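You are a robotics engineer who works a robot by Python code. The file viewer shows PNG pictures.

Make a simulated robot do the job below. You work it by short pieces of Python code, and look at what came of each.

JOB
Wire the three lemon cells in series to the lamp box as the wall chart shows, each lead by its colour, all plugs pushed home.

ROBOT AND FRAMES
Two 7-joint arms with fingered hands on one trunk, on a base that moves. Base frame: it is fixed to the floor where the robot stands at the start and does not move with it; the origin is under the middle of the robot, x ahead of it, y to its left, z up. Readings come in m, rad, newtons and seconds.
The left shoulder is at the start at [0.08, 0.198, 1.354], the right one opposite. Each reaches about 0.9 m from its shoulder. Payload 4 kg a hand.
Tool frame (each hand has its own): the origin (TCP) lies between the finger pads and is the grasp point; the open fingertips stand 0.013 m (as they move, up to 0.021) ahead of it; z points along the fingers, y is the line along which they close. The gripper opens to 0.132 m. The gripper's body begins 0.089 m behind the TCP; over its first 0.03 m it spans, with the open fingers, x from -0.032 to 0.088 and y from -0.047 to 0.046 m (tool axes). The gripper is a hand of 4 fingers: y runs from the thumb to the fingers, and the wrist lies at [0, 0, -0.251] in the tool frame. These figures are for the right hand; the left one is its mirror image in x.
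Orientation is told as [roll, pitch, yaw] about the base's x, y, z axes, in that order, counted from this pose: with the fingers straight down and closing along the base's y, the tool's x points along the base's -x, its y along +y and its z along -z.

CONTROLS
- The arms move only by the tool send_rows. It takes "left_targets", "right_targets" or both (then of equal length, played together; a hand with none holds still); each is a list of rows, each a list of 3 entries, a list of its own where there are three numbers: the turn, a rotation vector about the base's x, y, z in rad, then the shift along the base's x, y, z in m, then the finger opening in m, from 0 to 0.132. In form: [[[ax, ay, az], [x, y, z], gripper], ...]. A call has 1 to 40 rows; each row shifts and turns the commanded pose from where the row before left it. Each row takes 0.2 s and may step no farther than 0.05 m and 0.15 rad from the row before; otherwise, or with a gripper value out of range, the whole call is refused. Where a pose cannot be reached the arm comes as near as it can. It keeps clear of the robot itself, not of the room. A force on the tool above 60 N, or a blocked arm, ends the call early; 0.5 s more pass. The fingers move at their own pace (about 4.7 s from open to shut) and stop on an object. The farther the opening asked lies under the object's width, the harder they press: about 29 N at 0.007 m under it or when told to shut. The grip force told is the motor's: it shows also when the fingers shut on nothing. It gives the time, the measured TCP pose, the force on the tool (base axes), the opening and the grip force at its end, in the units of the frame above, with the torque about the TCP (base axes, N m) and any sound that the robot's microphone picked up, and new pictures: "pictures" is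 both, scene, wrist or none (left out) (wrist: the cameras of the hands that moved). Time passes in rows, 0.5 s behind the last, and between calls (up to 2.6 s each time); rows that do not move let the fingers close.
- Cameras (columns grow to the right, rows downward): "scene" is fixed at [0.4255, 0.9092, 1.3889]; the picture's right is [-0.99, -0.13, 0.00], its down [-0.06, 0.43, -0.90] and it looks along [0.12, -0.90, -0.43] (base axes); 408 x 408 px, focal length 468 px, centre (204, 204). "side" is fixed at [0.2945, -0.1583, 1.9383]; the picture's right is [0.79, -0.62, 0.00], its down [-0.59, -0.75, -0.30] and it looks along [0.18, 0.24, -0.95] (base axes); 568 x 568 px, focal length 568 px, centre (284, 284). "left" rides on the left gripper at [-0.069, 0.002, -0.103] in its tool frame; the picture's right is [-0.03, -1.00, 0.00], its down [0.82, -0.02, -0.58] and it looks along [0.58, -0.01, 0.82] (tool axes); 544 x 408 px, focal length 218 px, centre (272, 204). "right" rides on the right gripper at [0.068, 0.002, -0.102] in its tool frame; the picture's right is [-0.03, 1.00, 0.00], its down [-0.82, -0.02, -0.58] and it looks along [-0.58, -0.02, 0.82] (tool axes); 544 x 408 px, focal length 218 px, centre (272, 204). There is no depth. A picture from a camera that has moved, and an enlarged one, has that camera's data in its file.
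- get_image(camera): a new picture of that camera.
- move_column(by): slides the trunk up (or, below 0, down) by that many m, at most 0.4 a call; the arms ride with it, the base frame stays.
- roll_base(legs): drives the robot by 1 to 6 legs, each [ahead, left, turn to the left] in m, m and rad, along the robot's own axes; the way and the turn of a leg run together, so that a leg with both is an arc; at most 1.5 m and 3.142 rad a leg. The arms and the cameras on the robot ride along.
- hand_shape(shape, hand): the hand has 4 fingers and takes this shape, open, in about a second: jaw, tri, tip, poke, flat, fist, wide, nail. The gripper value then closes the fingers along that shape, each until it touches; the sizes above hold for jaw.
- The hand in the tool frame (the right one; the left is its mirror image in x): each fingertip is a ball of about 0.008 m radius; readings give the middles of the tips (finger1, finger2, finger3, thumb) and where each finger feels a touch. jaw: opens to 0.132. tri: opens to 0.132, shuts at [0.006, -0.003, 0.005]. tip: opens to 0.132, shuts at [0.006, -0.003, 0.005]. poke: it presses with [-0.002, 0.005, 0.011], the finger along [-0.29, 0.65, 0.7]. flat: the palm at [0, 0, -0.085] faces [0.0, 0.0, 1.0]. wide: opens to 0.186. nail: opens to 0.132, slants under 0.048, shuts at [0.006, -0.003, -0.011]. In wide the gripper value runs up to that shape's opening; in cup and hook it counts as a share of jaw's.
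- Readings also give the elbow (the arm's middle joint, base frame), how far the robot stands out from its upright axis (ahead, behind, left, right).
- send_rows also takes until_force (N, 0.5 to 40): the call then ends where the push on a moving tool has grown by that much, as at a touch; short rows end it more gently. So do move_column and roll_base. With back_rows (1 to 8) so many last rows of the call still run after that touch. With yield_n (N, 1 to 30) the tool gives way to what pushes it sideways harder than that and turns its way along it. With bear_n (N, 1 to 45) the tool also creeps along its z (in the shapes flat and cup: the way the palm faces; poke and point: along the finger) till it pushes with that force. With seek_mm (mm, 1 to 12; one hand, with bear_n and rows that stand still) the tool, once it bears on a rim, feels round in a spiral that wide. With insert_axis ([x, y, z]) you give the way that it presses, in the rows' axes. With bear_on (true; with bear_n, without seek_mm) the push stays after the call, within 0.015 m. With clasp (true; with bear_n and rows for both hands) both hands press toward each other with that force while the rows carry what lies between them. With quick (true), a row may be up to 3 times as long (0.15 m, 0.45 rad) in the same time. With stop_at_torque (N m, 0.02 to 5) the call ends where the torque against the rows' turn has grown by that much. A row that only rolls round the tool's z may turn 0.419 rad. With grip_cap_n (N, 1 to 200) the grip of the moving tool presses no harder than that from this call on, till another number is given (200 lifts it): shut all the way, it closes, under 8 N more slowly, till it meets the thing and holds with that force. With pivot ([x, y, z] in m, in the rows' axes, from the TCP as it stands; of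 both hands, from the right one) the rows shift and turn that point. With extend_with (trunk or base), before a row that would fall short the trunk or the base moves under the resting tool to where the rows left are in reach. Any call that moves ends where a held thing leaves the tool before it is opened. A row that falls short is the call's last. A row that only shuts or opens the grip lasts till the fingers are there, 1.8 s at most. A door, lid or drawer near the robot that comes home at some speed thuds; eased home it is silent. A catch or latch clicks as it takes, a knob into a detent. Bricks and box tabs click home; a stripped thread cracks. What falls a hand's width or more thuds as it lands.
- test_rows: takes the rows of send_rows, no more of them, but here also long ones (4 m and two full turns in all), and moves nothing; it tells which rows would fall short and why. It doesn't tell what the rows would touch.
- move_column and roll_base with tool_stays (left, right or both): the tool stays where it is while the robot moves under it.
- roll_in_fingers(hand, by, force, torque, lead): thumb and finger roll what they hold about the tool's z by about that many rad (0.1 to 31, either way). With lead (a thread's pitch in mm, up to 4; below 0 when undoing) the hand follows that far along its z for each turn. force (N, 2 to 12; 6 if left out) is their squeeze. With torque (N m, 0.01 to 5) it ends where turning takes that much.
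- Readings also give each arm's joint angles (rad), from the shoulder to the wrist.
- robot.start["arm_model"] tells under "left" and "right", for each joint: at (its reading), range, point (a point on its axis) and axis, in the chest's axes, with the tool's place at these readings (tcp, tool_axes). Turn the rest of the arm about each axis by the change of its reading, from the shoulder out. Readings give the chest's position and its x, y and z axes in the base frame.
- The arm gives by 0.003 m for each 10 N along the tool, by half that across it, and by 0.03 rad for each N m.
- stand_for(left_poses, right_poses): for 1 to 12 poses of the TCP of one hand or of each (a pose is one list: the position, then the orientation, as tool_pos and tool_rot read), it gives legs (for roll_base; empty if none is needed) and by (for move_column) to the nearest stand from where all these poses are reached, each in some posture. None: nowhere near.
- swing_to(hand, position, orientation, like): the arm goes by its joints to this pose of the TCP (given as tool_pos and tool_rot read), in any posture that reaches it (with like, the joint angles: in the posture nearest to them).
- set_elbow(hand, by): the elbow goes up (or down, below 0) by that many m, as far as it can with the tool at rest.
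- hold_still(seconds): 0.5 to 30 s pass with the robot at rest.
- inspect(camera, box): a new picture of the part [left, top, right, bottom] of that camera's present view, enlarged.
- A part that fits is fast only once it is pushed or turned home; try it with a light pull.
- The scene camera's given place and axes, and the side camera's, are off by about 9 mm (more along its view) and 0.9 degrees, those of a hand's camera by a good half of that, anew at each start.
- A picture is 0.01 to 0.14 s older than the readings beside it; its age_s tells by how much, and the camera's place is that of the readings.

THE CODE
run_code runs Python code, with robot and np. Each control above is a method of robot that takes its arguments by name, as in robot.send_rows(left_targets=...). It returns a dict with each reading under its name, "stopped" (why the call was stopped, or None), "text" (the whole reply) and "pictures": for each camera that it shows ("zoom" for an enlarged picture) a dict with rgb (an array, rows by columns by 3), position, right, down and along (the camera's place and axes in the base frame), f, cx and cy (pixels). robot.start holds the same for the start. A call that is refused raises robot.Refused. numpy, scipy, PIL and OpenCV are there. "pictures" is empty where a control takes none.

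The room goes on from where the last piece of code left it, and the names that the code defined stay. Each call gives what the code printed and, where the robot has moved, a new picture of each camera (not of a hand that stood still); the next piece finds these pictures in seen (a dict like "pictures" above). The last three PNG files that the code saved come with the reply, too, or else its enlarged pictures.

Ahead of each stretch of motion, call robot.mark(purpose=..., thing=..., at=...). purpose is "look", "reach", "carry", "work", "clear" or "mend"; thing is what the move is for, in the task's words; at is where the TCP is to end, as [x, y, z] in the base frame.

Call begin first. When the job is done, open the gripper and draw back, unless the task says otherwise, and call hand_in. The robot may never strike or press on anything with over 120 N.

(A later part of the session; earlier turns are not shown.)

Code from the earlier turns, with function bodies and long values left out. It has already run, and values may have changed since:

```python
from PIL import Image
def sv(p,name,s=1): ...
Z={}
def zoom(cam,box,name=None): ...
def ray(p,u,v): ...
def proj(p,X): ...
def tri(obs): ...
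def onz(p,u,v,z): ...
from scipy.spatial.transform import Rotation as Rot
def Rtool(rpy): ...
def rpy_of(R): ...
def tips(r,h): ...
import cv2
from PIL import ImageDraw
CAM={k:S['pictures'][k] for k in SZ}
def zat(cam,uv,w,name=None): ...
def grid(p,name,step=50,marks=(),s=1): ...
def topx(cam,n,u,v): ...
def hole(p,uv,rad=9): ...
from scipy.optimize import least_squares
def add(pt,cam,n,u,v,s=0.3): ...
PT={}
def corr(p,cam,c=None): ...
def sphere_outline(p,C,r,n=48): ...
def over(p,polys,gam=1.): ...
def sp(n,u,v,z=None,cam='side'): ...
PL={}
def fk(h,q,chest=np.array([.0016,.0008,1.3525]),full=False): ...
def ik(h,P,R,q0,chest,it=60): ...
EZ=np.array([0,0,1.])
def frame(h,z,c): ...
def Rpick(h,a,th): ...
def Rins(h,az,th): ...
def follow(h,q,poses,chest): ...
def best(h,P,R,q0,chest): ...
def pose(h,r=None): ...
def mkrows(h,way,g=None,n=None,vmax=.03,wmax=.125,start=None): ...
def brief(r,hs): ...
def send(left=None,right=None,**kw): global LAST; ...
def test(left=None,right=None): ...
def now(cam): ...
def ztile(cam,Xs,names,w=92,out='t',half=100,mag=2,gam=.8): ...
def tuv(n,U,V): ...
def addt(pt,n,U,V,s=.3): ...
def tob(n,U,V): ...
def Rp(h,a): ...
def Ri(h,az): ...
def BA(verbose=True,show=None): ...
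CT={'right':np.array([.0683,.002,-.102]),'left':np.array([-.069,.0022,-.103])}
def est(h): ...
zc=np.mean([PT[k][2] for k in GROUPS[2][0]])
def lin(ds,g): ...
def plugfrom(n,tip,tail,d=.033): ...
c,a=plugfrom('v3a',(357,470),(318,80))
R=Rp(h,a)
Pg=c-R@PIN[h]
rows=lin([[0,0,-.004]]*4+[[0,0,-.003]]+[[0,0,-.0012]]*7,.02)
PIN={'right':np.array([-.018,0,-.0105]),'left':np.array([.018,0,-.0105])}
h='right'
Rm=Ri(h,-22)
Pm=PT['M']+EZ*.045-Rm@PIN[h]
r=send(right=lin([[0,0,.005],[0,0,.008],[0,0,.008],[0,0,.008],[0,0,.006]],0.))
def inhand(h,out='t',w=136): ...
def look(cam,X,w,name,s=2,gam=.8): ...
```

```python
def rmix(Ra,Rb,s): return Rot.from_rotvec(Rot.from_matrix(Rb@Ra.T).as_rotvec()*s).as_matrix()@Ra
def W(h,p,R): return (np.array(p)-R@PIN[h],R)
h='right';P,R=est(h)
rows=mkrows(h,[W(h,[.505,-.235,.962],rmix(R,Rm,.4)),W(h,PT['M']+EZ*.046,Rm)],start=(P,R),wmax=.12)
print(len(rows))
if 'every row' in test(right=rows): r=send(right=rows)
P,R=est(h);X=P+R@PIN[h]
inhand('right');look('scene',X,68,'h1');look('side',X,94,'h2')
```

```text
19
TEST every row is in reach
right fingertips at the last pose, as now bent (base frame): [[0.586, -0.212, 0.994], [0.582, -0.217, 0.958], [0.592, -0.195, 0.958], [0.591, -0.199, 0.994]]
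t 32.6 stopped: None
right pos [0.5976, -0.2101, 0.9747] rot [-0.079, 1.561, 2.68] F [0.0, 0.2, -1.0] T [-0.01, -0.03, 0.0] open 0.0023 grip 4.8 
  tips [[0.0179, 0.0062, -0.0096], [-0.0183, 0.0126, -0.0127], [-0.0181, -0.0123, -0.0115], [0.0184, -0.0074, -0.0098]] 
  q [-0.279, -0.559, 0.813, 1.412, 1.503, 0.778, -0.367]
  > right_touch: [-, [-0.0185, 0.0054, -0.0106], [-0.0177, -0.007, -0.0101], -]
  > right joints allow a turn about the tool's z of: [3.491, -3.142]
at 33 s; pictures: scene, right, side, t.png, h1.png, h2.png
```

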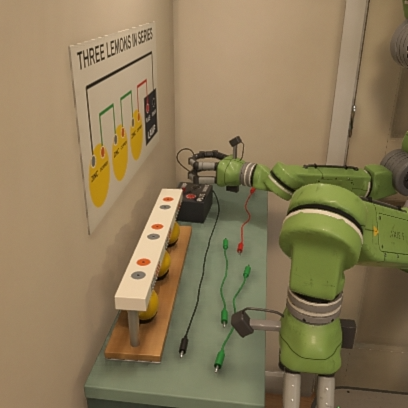

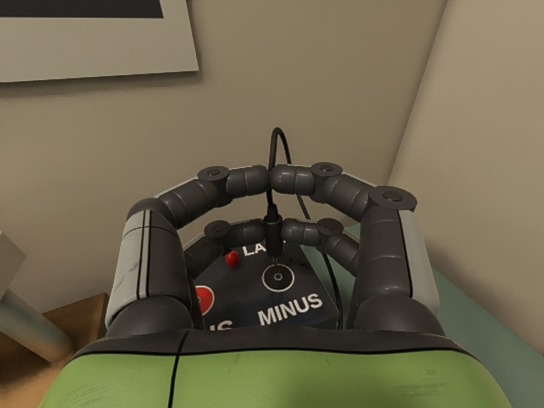

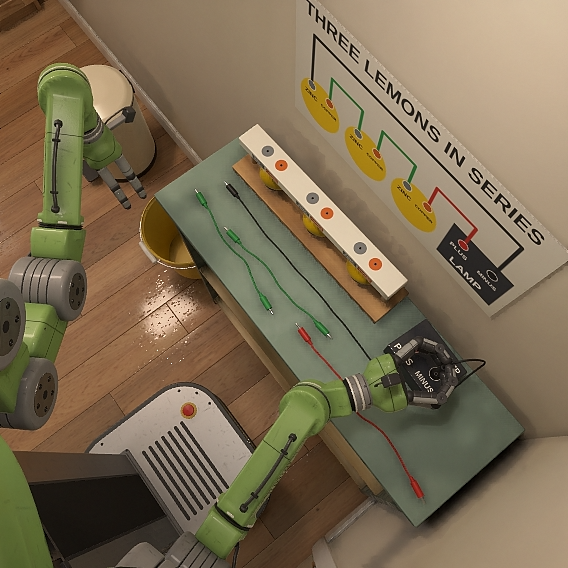

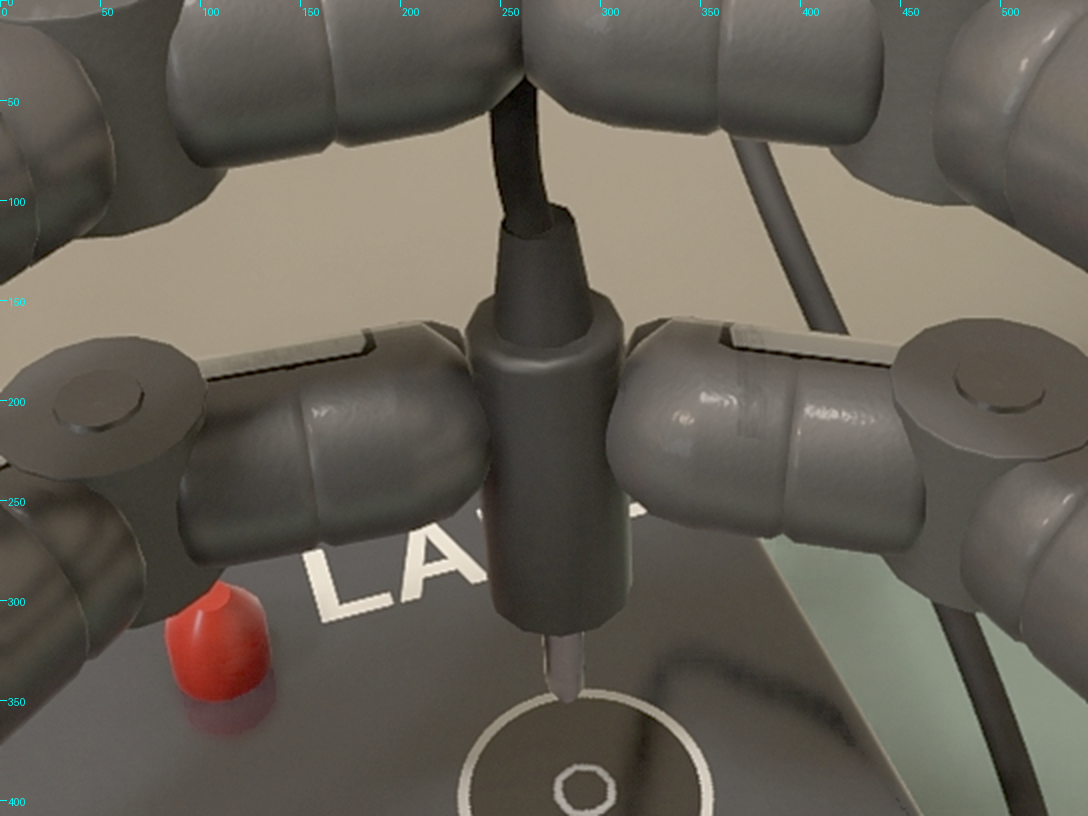

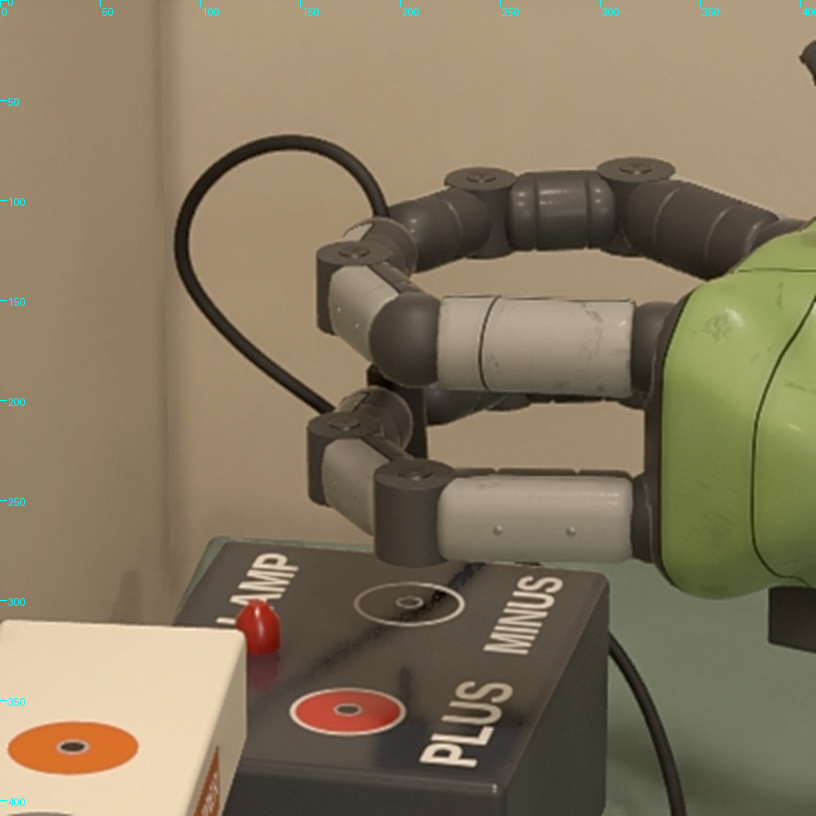

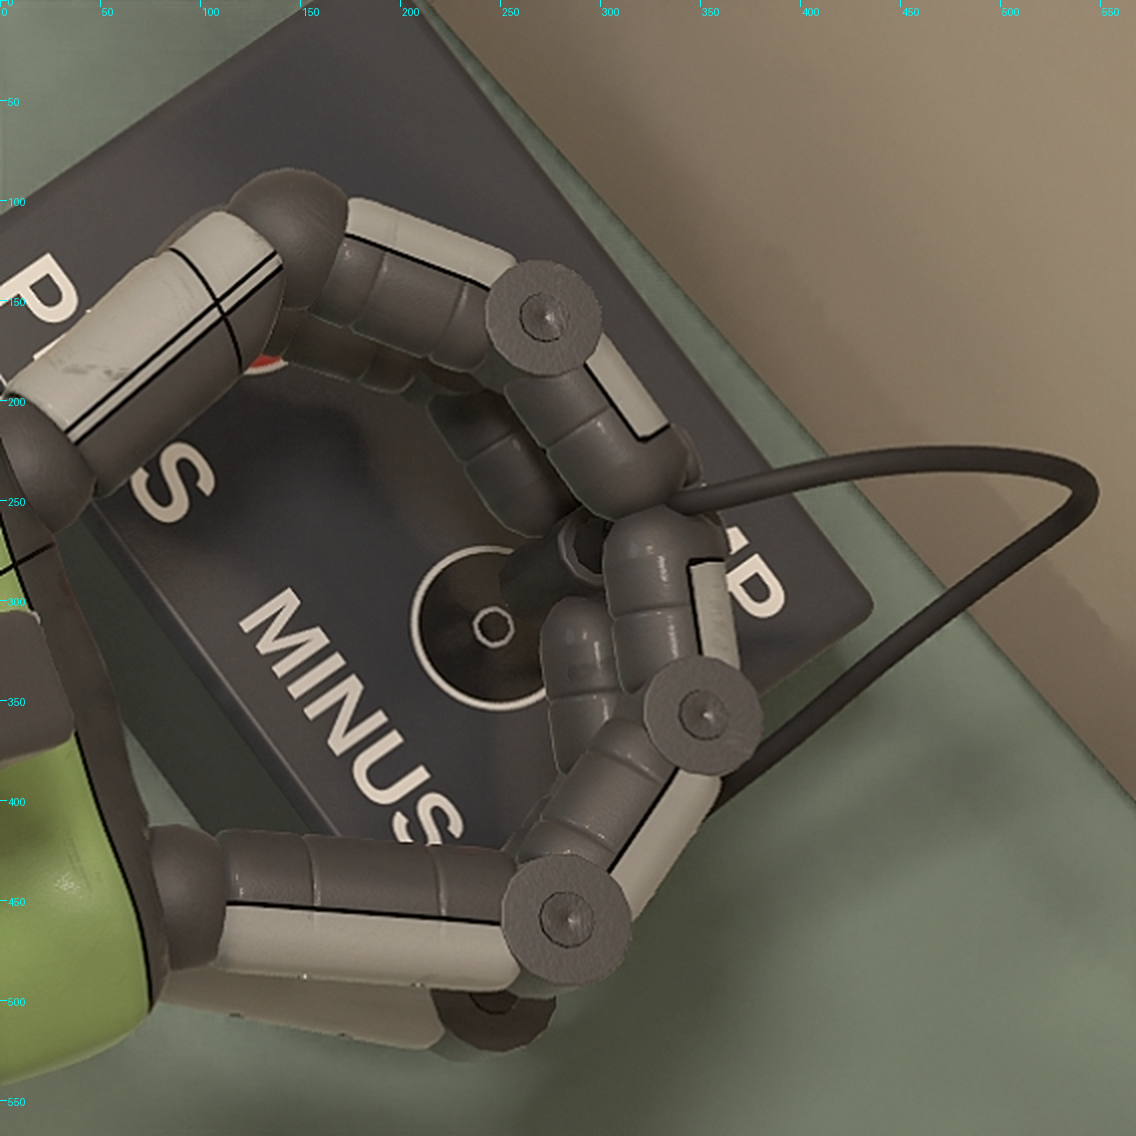

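```python
PROF=[[(0,.001),(.002,.0019),(.014,.0019)],[(.014,.0061),(.042,.0061)],[(.042,.0039),(.051,.0028)]]
def plugpolys(p,tip,a,col=(0,255,255)):
    e1=np.cross(a,[.31,.52,.8]);e1/=np.linalg.norm(e1);e2=np.cross(a,e1);out=[]
    for part in PROF:
        pts=np.array([proj(p,tip-a*s+r*(np.cos(t)*e1+np.sin(t)*e2)) for s,r in part for t in np.linspace(0,2*np.pi,32)],np.float32)
        hl=cv2.convexHull(pts)[:,0];out.append((list(hl)+[hl[0]],col))
    return out
def fitplug(h,tipuv,tailuv,zp=-.0103,L=.0509,n='ih'):
    p=corr(Z[n],h);R=pose(h)[1];P=Z[n]['position']-R@CT[h]
    o,d1=ray(p,*tipuv);_,d2=ray(p,*tailuv)
    def f(x):
        A=R.T@(o+d1*x[0]-P);B=R.T@(o+d2*x[1]-P);s=(PIN[h][0]-A[0])/(B[0]-A[0])
        return [np.linalg.norm(A-B)-L,(A+(B-A)*s)[2]-zp]
    x=least_squares(f,[.16,.13]).x;tip=o+d1*x[0];tl=o+d2*x[1];a=(tip-tl)/L
    print('tool tip',R.T@(tip-P),'tail',R.T@(tl-P),'axis',R.T@a,'| world tip',tip,'axis',a)
    return tip,a
def show(items,tip,a,out='ov',half=110,mag=2,extra=()):
    tl=[]
    for cam,n in items:
        p=corr(Z[n],cam);uv=proj(p,tip-a*.022);hf=half*(1.5 if cam in('left','right') else 1);m=mag*half/hf
        u0,v0=int(uv[0]-hf),int(uv[1]-hf);hf=int(hf)
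        im=Image.fromarray((255*(p['rgb']/255.)**.55).astype(np.uint8)).crop((u0,v0,u0+2*hf,v0+2*hf)).resize((2*half*mag,)*2,Image.BICUBIC);d=ImageDraw.Draw(im)
        for pl,col in plugpolys(p,tip,a): d.line([tuple(map(float,(np.array(q)-[u0,v0])*m-.5)) for q in pl],fill=col)
        for X in extra:
            u,v=(proj(p,X)-[u0,v0])*m;d.ellipse([u-2,v-2,u+2,v+2],outline=(255,0,255))
        tl.append(np.array(im))
    sv(np.hstack(tl),out+'.png')
tip,a=fitplug('right',(282.5,348),(268,109))
So=onz(corr(Z['ih'],'right'),292.3,395,PT['M'][2]);print('socket',So,PT['M'],'d',So-tip)
show([('right','ih'),('scene','h1'),('side','h2')],tip,a,extra=[PT['M']])
```

```text
tool tip [-0.0509  0.0012 -0.012 ] tail [-0.0001 -0.     -0.0094] axis [-0.9983  0.0247 -0.0523] | world tip [ 0.5852 -0.2055  0.9242] axis [-0.0665  0.0009 -0.9978]
socket [ 0.584  -0.2068  0.9115] [ 0.5864 -0.2068  0.9115] d [-0.0012 -0.0012 -0.0127]
at 33 s; pictures: ov.png
```

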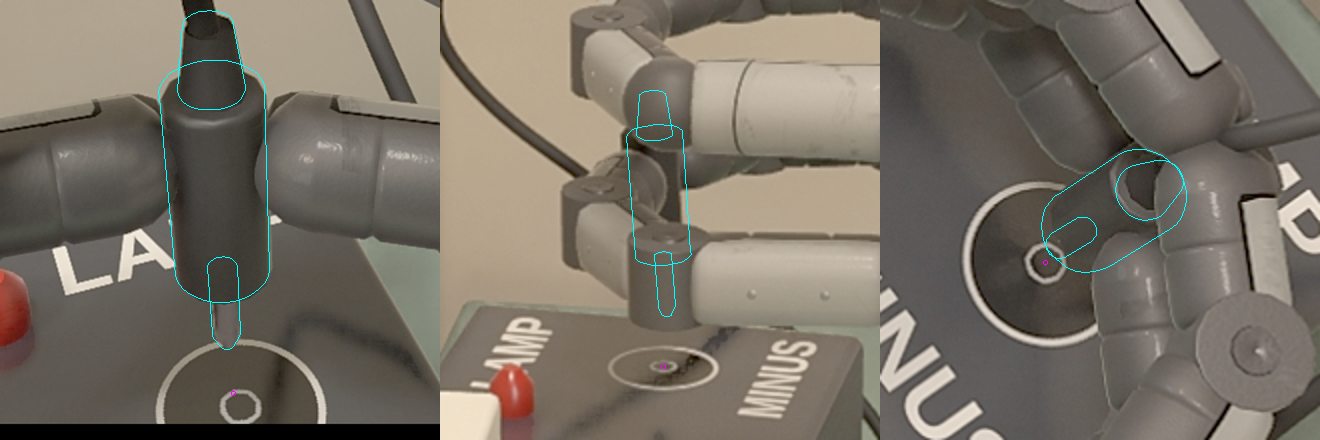

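```python
def hulls(p,tip,a,prof=None):
    e1=np.cross(a,[.31,.52,.8]);e1/=np.linalg.norm(e1);e2=np.cross(a,e1);t=np.linspace(0,2*np.pi,48,endpoint=False)
    ring=np.outer(np.cos(t),e1)+np.outer(np.sin(t),e2);out=[]
    for part in (prof or PROF):
        X=np.vstack([tip-a*s+r*ring for s,r in part])-p['position'];w=X@p['along']
        out.append(np.c_[p['cx']+p['f']*(X@p['right'])/w,p['cy']+p['f']*(X@p['down'])/w])
    return out
DIRS=np.array([[np.cos(t),np.sin(t)] for t in np.linspace(0,2*np.pi,720,endpoint=False)])
def sdist(pts,uv): return (DIRS@np.array(uv)-(pts@DIRS.T).max(0)).max()
# model from the lying plug in v2b
p=corr(Z['v2b'],'right')
B=[(0,826,524),(0,810,470),(0,842,470),(0,811,505),(0,842,505),(1,752,195),(1,882,195),(1,763,420),(1,883,420),(1,824,456),(1,775,442),(1,873,442),(1,766,172),(1,868,171),(2,781,102),(2,843,100),(2,777,175),(2,856,175),(2,835,88)]
def f(x):
    a=np.array([np.cos(x[2]),np.sin(x[2]),0]);prof=[[(0,.001),(.002,x[3]),(x[4],x[3])],[(x[4],x[5]),(x[6]-.001,x[5]),(x[6],x[5]-.001)],[(x[6],x[7]),(x[8],x[9])]]
    H=hulls(p,np.array([x[0],x[1],zc]),a,prof);f.prof=prof
    return [sdist(H[k],tuv('v2b',u,v)) for k,u,v in B]
s=least_squares(f,[.477,-.216,1.57,.0019,.014,.0061,.042,.0039,.051,.0028],x_scale=[.001]*2+[.02]+[.001]*7);print(s.x,np.round(s.fun,1));f(s.x);PROF=f.prof
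def joint(h,sock,suv,B,tip0,a0):
    R=pose(h)[1];P=Z['ih']['position']-R@CT[h];ph=corr(Z['ih'],h)
    def f(x):
        tip=x[:3];a=np.array([x[3],x[4],-1]);a/=np.linalg.norm(a);off=x[5:8]
        q=dict(ph);q['position']=ph['position']+off
        cams={'ih':q,'h1':corr(Z['h1'],'scene'),'h2':corr(Z['h2'],'side')};H={n:hulls(cams[n],tip,a) for n in {b[0] for b in B}}
        r=[sdist(H[n][k],(u/2,v/2))/.8 for n,k,u,v in B]
        r+=list((proj(q,PT[sock])-np.array(suv)/2)/.6)+list(off/.0012)
        A=R.T@(tip-P-off);at=R.T@a;r.append(((A+at*(PIN[h][0]-A[0])/at[0])[2]+.0098)/.0008)
        f.out=(tip,a,off,A,at);return r
    s=least_squares(f,np.r_[tip0,a0[:2],0,0,0],x_scale=[.001]*3+[.02]*2+[.001]*3);f(s.x);tip,a,off,A,at=f.out
    sd_=np.sqrt(np.diag(np.linalg.inv(s.jac.T@s.jac)))
    print('res',np.round(s.fun,1));print('to socket',PT[sock]-tip,'+-',sd_[:3],'axis',a,'+-',sd_[3:5],'off',off,'tool tip',A,'axis',at)
    return tip,a
B=[('ih',0,565,702),('ih',0,543,660),('ih',0,585,660),('ih',1,466,335),('ih',1,623,330),('ih',1,490,590),('ih',1,632,575),('ih',1,562,635),('ih',1,482,303),('ih',1,605,296),('ih',2,502,222),('ih',2,574,215),('ih',2,560,203),('ih',2,495,290),('ih',2,588,290),
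('h1',1,427,410),('h1',1,428,450),('h1',1,367,378),('h2',1,500,578),('h2',1,525,548),('h2',1,520,612)]
tip,a=joint('right','M',(584.6,790),B,tip,a)
show([('right','ih'),('scene','h1'),('side','h2')],tip,a,extra=[PT['M']])
```

```text
[ 0.4767 -0.2167  1.578   0.0017  0.0135  0.0061  0.0416  0.0037  0.0504  0.0028] [ 0.  -0.2  0.2  0.1 -0.1 -0.6  0.1  0.6 -0.3 -0.6  0.   0.8  0.1 -0.   0.5 -0.5 -0.4  0.4 -0. ]
res [ 0.8  1.8  1.   0.  -0.2 -0.5  0.7  0.3 -0.1  0.2 -0.7 -0.2  0.2  1.2 -0.1  1.5  0.6 -0.7  0.6 -1.7 -3.2 -0.5  0.5  1.5  0.1  0.8 -0.6]
to socket [-0.0007 -0.0012 -0.014 ] +- [0.0002 0.0001 0.0004] axis [-0.0632 -0.0008 -0.998 ] +- [0.0069 0.0032] off [0.0018 0.0002 0.0009] tool tip [-0.0505  0.0014 -0.0119] axis [-0.9985  0.0251 -0.0486]
at 33 s; pictures: ov.png
```

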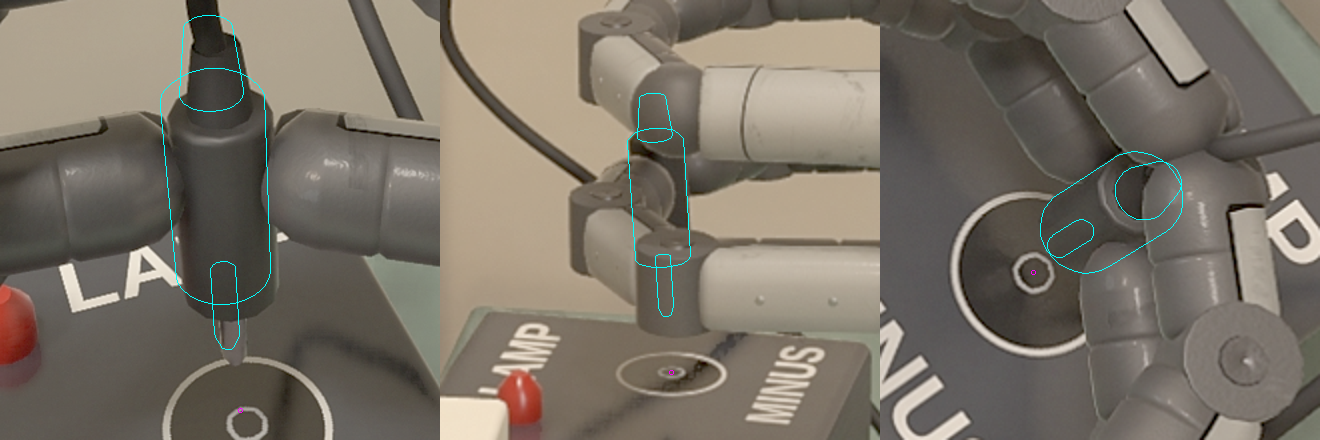

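```python
def align_rows(h,tip,a,goal,frac=.85,n=4,g=0.):
    P,R=est(h);rv=np.cross(a,-EZ)*frac;Q=Rot.from_rotvec(rv).as_matrix()
    P1=goal+Q@(P-tip)
    return mkrows(h,[(P1,Q@R)],g=g,n=n,start=(P,R)),P1
rows,P1=align_rows('right',tip,a,PT['M']+[-.0003,0,.003])
robot.mark(purpose='work',thing="black plug into the MINUS socket",at=(P1-EZ*.0165).round(3).tolist())
r=send(right=rows+lin([[0,0,-.0012]]*8,0.),until_force=3)
print(P1,est('right')[0])
def views(h):
    P,R=est(h);X=P+R@PIN[h]
    c=corr(CAM[h],h);p=zat(h,proj(c,X-EZ*.01),136);Z['ih']=p
    q=dict(p);q['rgb']=(255*(p['rgb']/255.)**.6).astype(np.uint8);grid(q,'t',s=2)
    look('scene',X,68,'h1',gam=.65);look('side',X,94,'h2',gam=.65)
views('right')
```

```text
t 35.3 stopped: None
right pos [0.5938, -0.2105, 0.9582] rot [-2.705, 1.521, 0.053] F [0.3, -0.2, 2.6] T [0.0, 0.01, -0.02] open 0.0023 grip 5.4 
  tips [[0.0179, 0.0062, -0.0096], [-0.0183, 0.0126, -0.0127], [-0.0181, -0.0123, -0.0115], [0.0181, -0.0079, -0.011]] 
  q [-0.278, -0.503, 0.689, 1.405, 1.325, 0.768, -0.154]
  > right_touch: [-, [-0.0189, 0.0066, -0.0109], [-0.0185, -0.0066, -0.0096], -]
  > right joints allow a turn about the tool's z of: [3.316, -3.316]
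[ 0.5937 -0.2109  0.9643] [ 0.5936 -0.2105  0.9578]
at 35 s; pictures: scene, right, side, t.png, h1.png, h2.png
```

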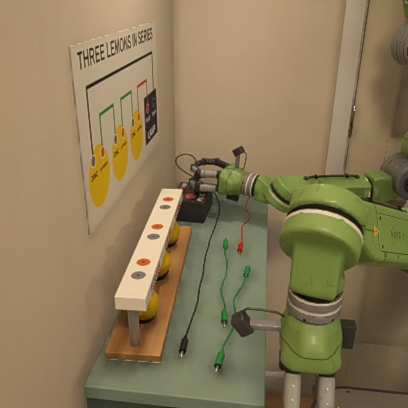

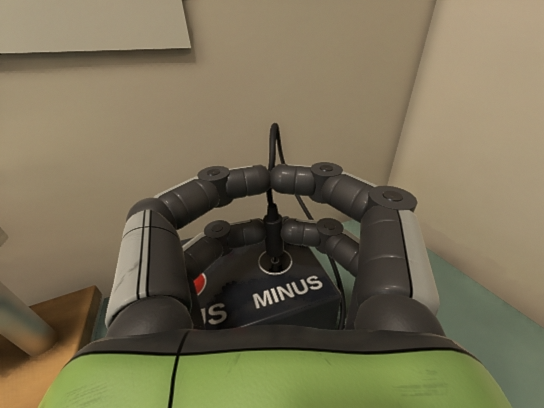

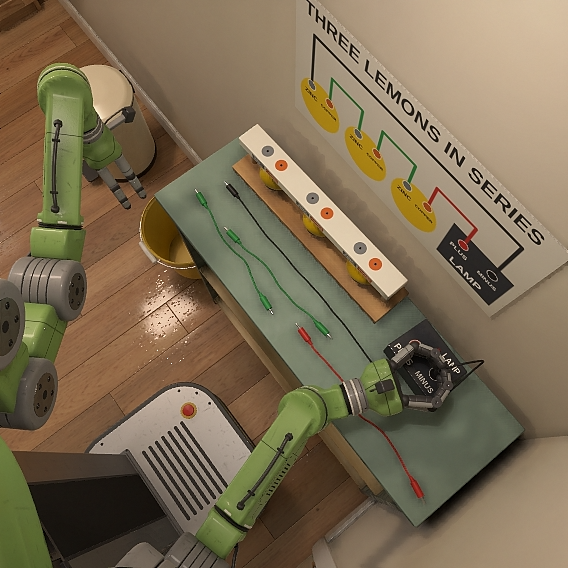

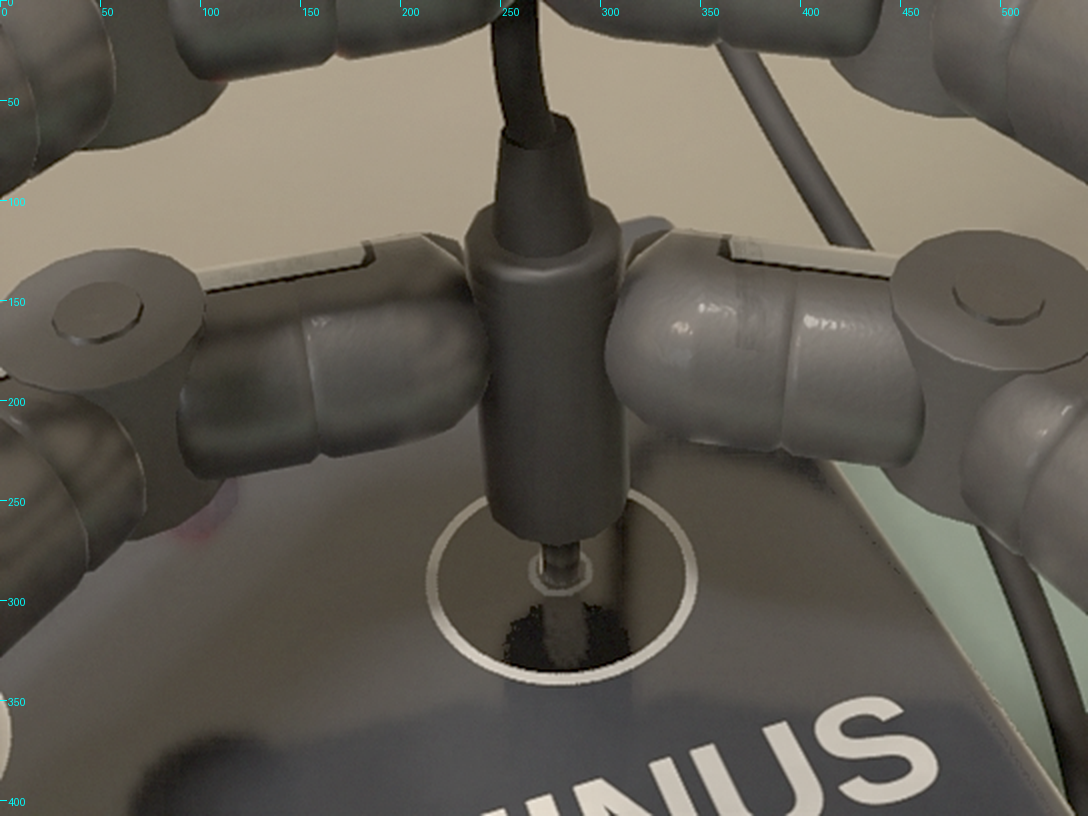

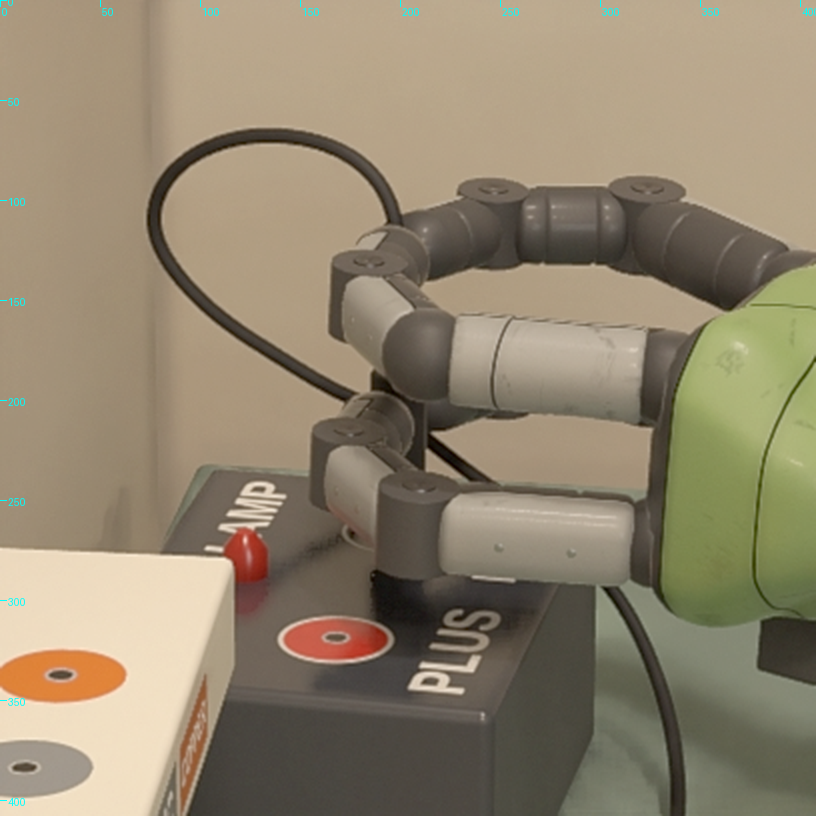

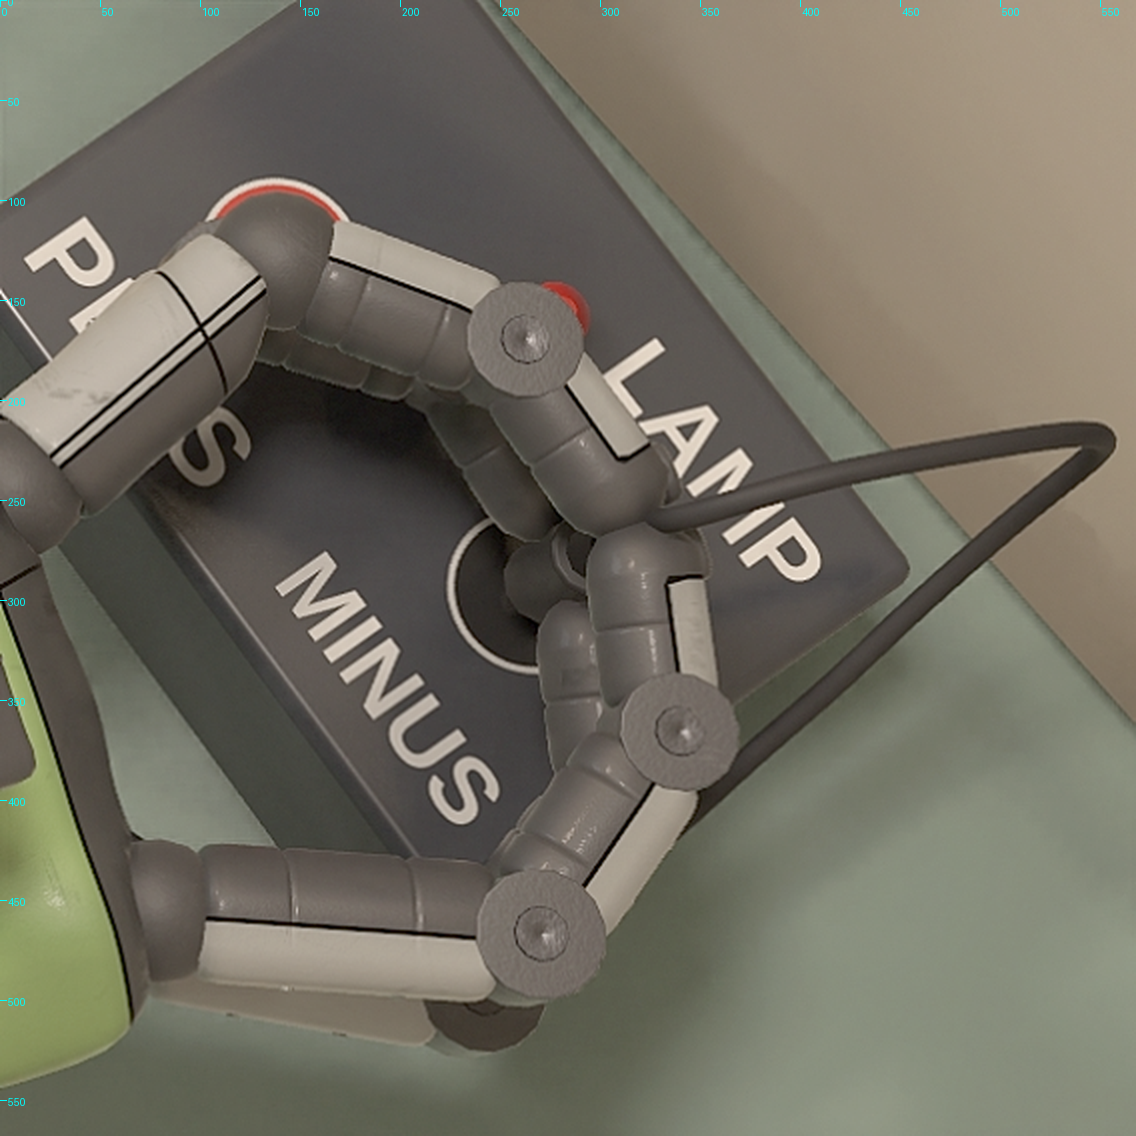

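```python
r=send(right=lin([[0,0,0]]+[[0,0,-.0012]]*10,0.),until_force=10,grip_cap_n=14)
print(est('right')[0]);views('right')
```

```text
t 37.9 stopped: None
right pos [0.5936, -0.2111, 0.9467] rot [-2.723, 1.52, 0.035] F [-0.2, 0.0, 6.7] T [0.04, 0.08, -0.04] open 0.0001 grip 14.0 
  tips [[0.018, 0.0052, -0.0103], [-0.0177, 0.0107, -0.012], [-0.0176, -0.0109, -0.0122], [0.018, -0.0073, -0.0112]] 
  q [-0.276, -0.482, 0.66, 1.388, 1.288, 0.768, -0.108]
  > right_touch: [-, [-0.0189, 0.0066, -0.0113], [-0.018, -0.0061, -0.0109], -]
  > right joints allow a turn about the tool's z of: [3.142, -3.316]
  > heard: snap
[ 0.5936 -0.2104  0.947 ]
at 38 s; pictures: scene, right, side, t.png, h1.png, h2.png
```

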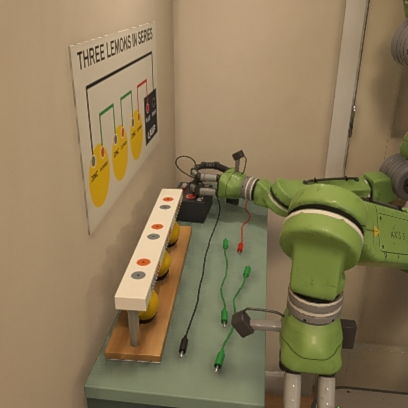

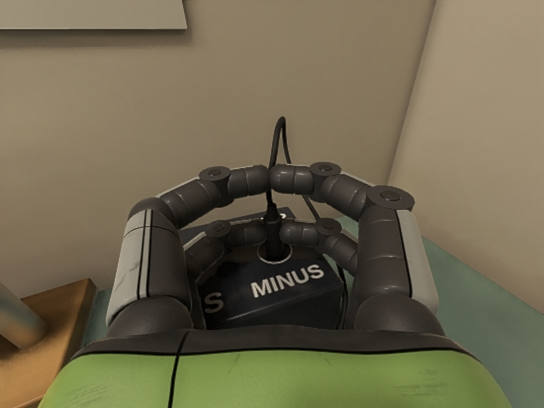

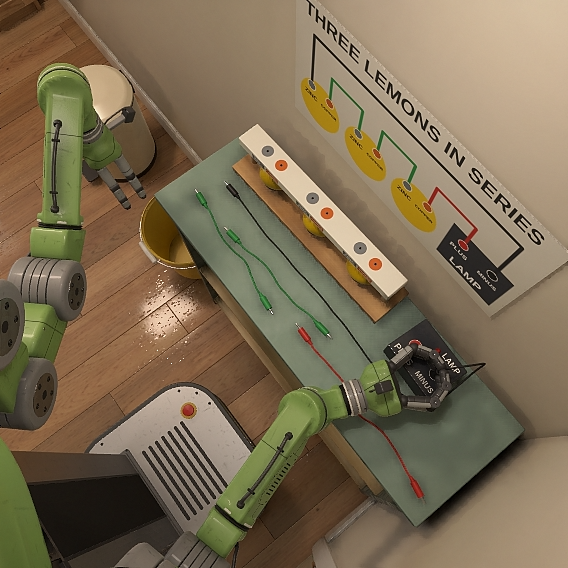

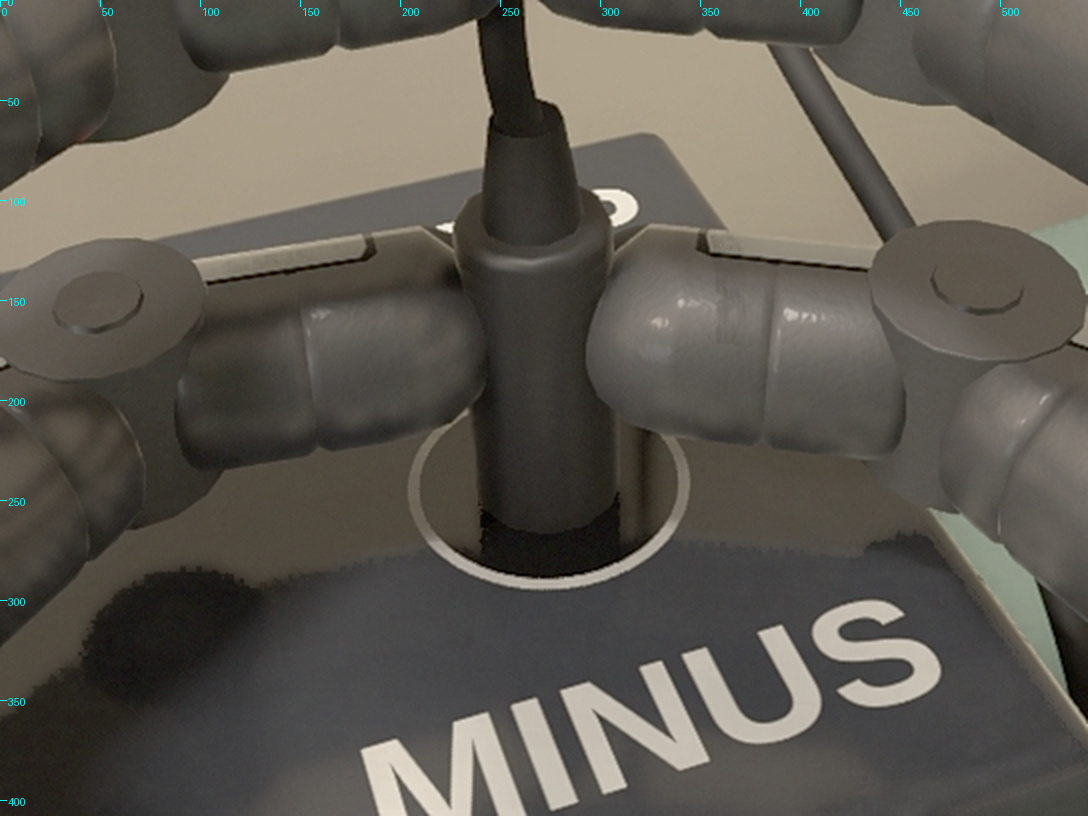

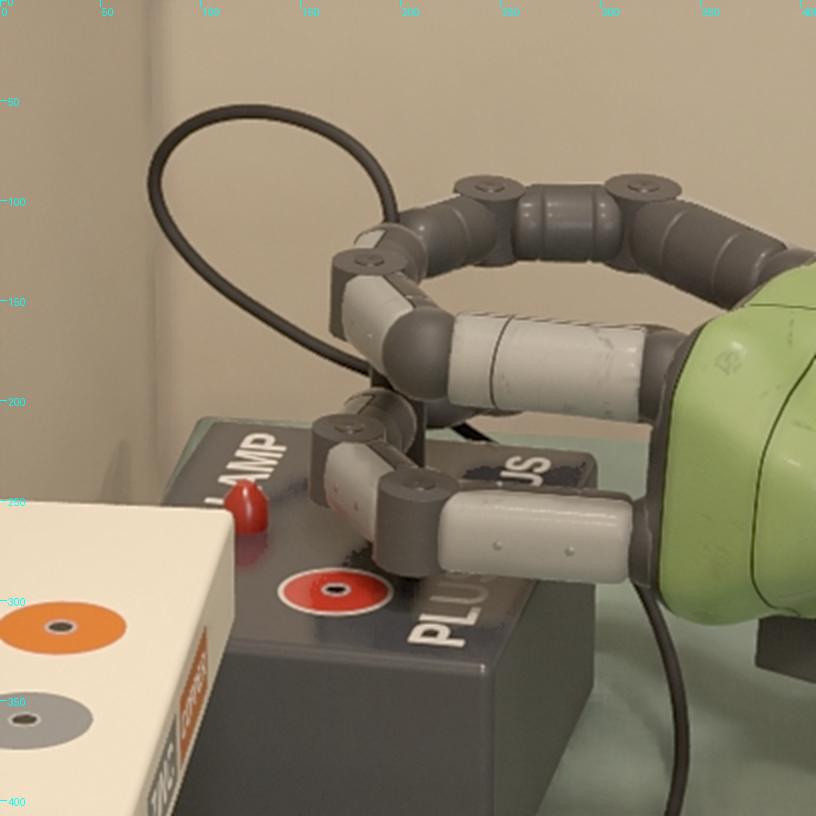

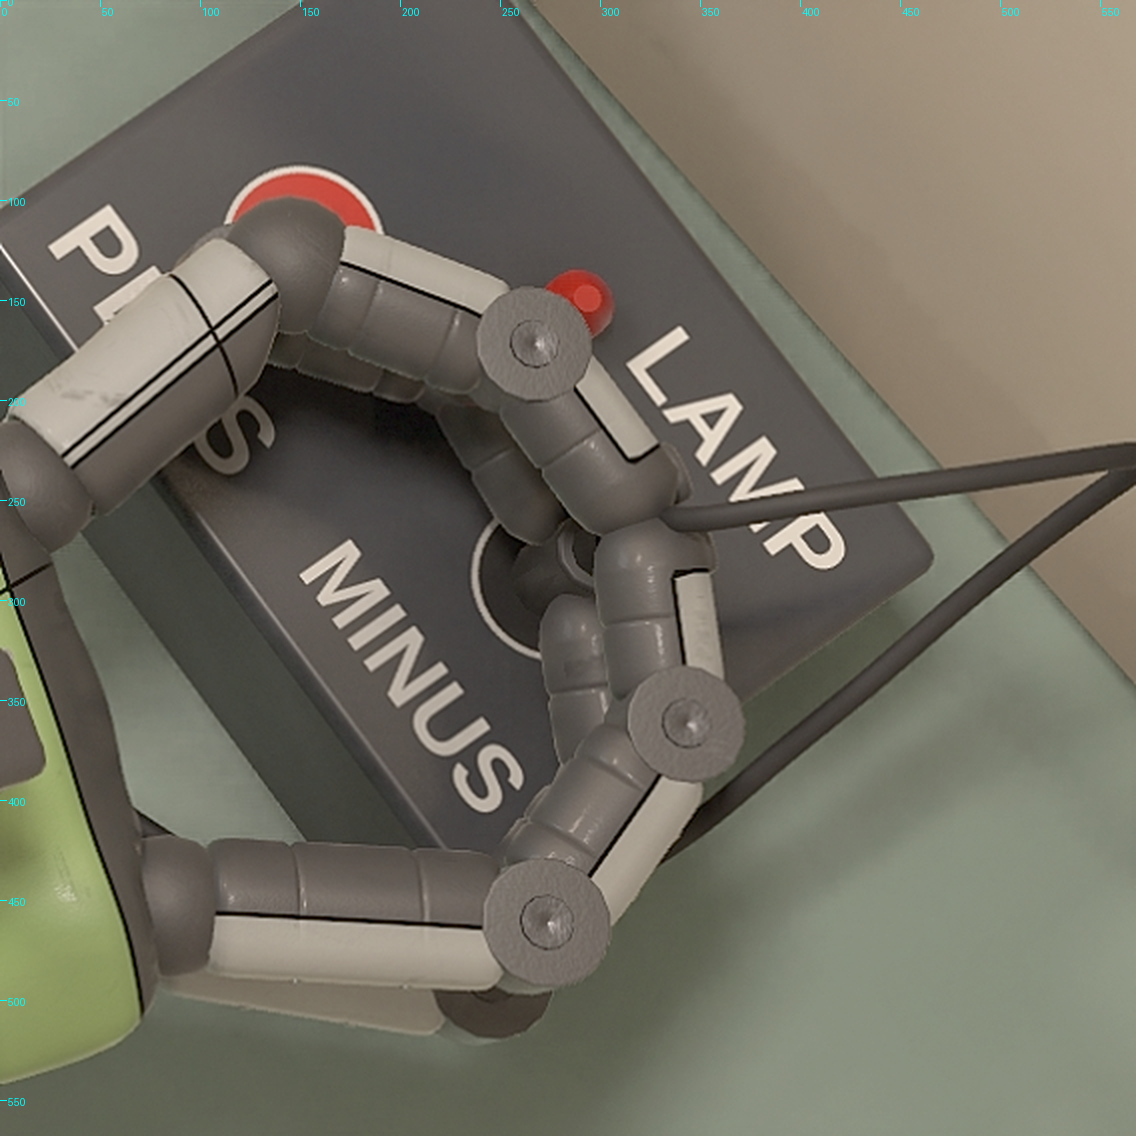

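```python
r=send(right=lin([[0,0,.002],[0,0,.002],[0,0,.0018]]+[[0,0,0]]*3,0.))
print(est('right')[0]);inhand('right')
```

```text
t 39.2 stopped: None
right pos [0.594, -0.2117, 0.9471] rot [-2.703, 1.522, 0.054] F [0.7, 0.8, -2.5] T [0.05, -0.02, 0.0] open 0.0001 grip 13.8 
  tips [[0.018, 0.0052, -0.0103], [-0.0177, 0.0107, -0.012], [-0.0176, -0.0109, -0.0122], [0.018, -0.0073, -0.0112]] 
  q [-0.276, -0.49, 0.667, 1.393, 1.299, 0.768, -0.119]
  > left_mean force: [-0.27, -0.24, -0.07]
  > right_mean force: [0.13, 0.96, -1.41]
  > right_touch: [-, [-0.0191, 0.006, -0.011], [-0.0182, -0.006, -0.0108], -]
  > right joints allow a turn about the tool's z of: [3.142, -3.316]
[ 0.5939 -0.2114  0.9471]
at 39 s; pictures: scene, side, t.png
```

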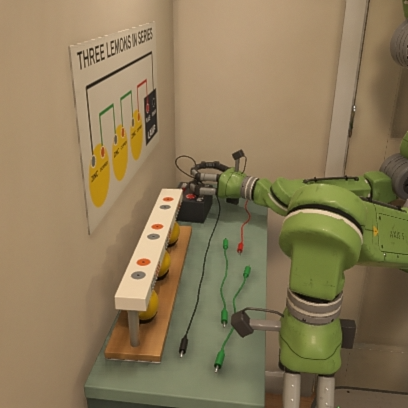

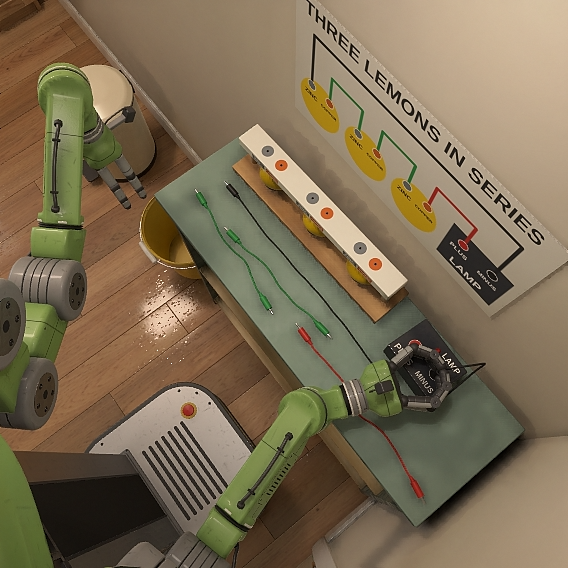

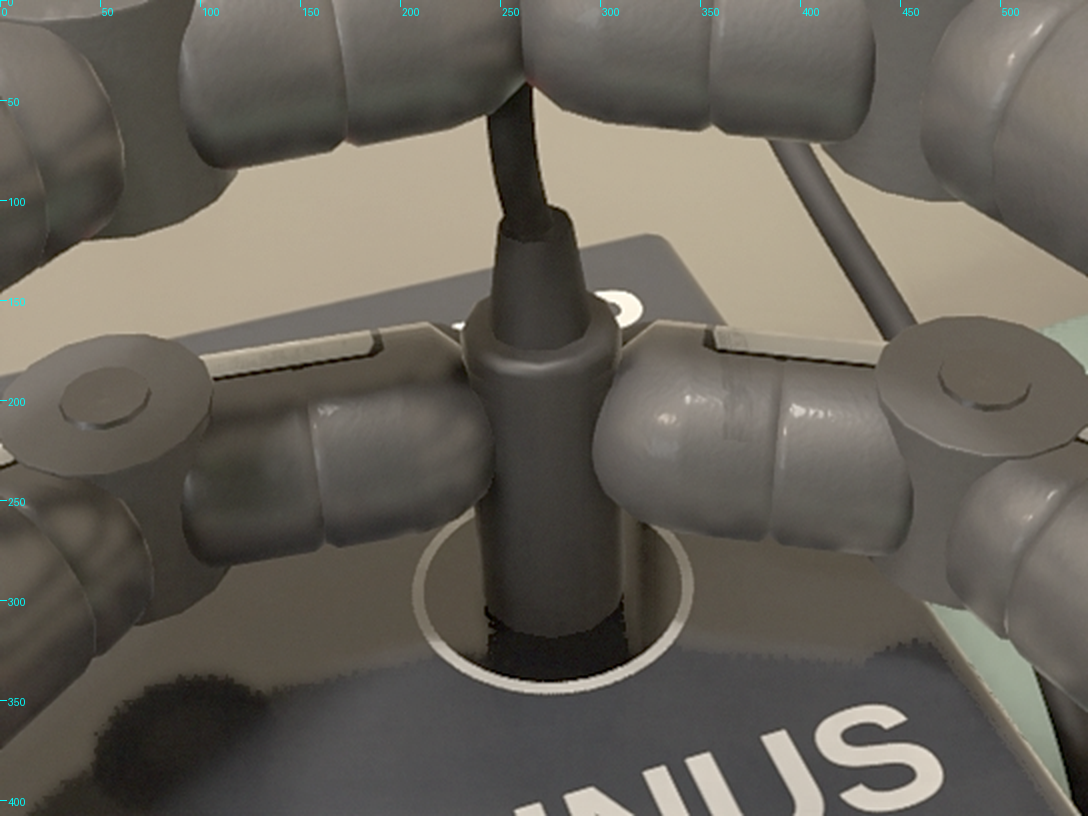

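```python
def release_rows(h,back=.04,g=.022,dz=.004):
    P,R=pose(h);u=R[:,2].copy();u[2]=0;u/=np.linalg.norm(u)
    d=-u*back+EZ*dz
    return lin([[0,0,-.0007],[0,0,-.0005]]+[[0,0,0]]*3+[d*f for f in(.1,.22,.34,.24,.1)],g),P+d
rows,Pe=release_rows('right')
robot.mark(purpose='clear',thing="black plug in the MINUS socket",at=Pe.round(3).tolist())
r=send(right=rows)
def Rgen(h,az,pitch):
    u=np.array([np.cos(np.radians(az)),np.sin(np.radians(az)),0]);p=np.radians(pitch)
    return frame(h,u*np.cos(p)-EZ*np.sin(p),u*np.sin(p)+EZ*np.cos(p))
def hover(h,k,z=.872):
    c,a=PL[k];R=Rp(h,a);P=c-R@PIN[h];P[2]=z;return P,R
wr=[W('right',[.525,-.06,.985],Rgen('right',22,0)),W('right',[.475,.06,.955],Rgen('right',62,30)),hover('right','g1B')]
rr=mkrows('right',wr,g=.02,start=est('right'),wmax=.13)
PLf,RLf=est('left');Hh=hover('left','g1A')
rl=mkrows('left',[(np.array([.45,.36,.905]),rmix(RLf,Hh[1],.8)),Hh],g=.02,start=(PLf,RLf),n=len(rr))
print(len(rr));t=test(left=rl,right=rr)
look('side',PL['g1A'][0]-[0,.1,0],200,'h2')
```

```text
t 42.3 stopped: None
right pos [0.5561, -0.196, 0.9518] rot [-2.711, 1.524, 0.048] F [0.5, -0.2, 0.4] T [-0.01, 0.01, 0.01] open 0.0226 grip 0.1 
  tips [[0.0184, 0.0197, -0.0104], [-0.0183, 0.0188, -0.0105], [-0.0186, -0.0185, -0.0111], [0.0184, -0.0191, -0.0116]] 
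  q [-0.368, -0.6, 0.686, 1.484, 1.274, 0.878, -0.161]
  > right joints allow a turn about the tool's z of: [3.316, -3.316]
25
TEST every row is in reach
left fingertips at the last pose, as now bent (base frame): [[0.535, 0.308, 0.868], [0.539, 0.343, 0.868], [0.392, 0.36, 0.868], [0.388, 0.324, 0.868]]
right fingertips at the last pose, as now bent (base frame): [[0.461, 0.135, 0.883], [0.456, 0.099, 0.882], [0.418, 0.104, 0.882], [0.422, 0.14, 0.883]]
at 42 s; pictures: scene, right, side, h2.png
```

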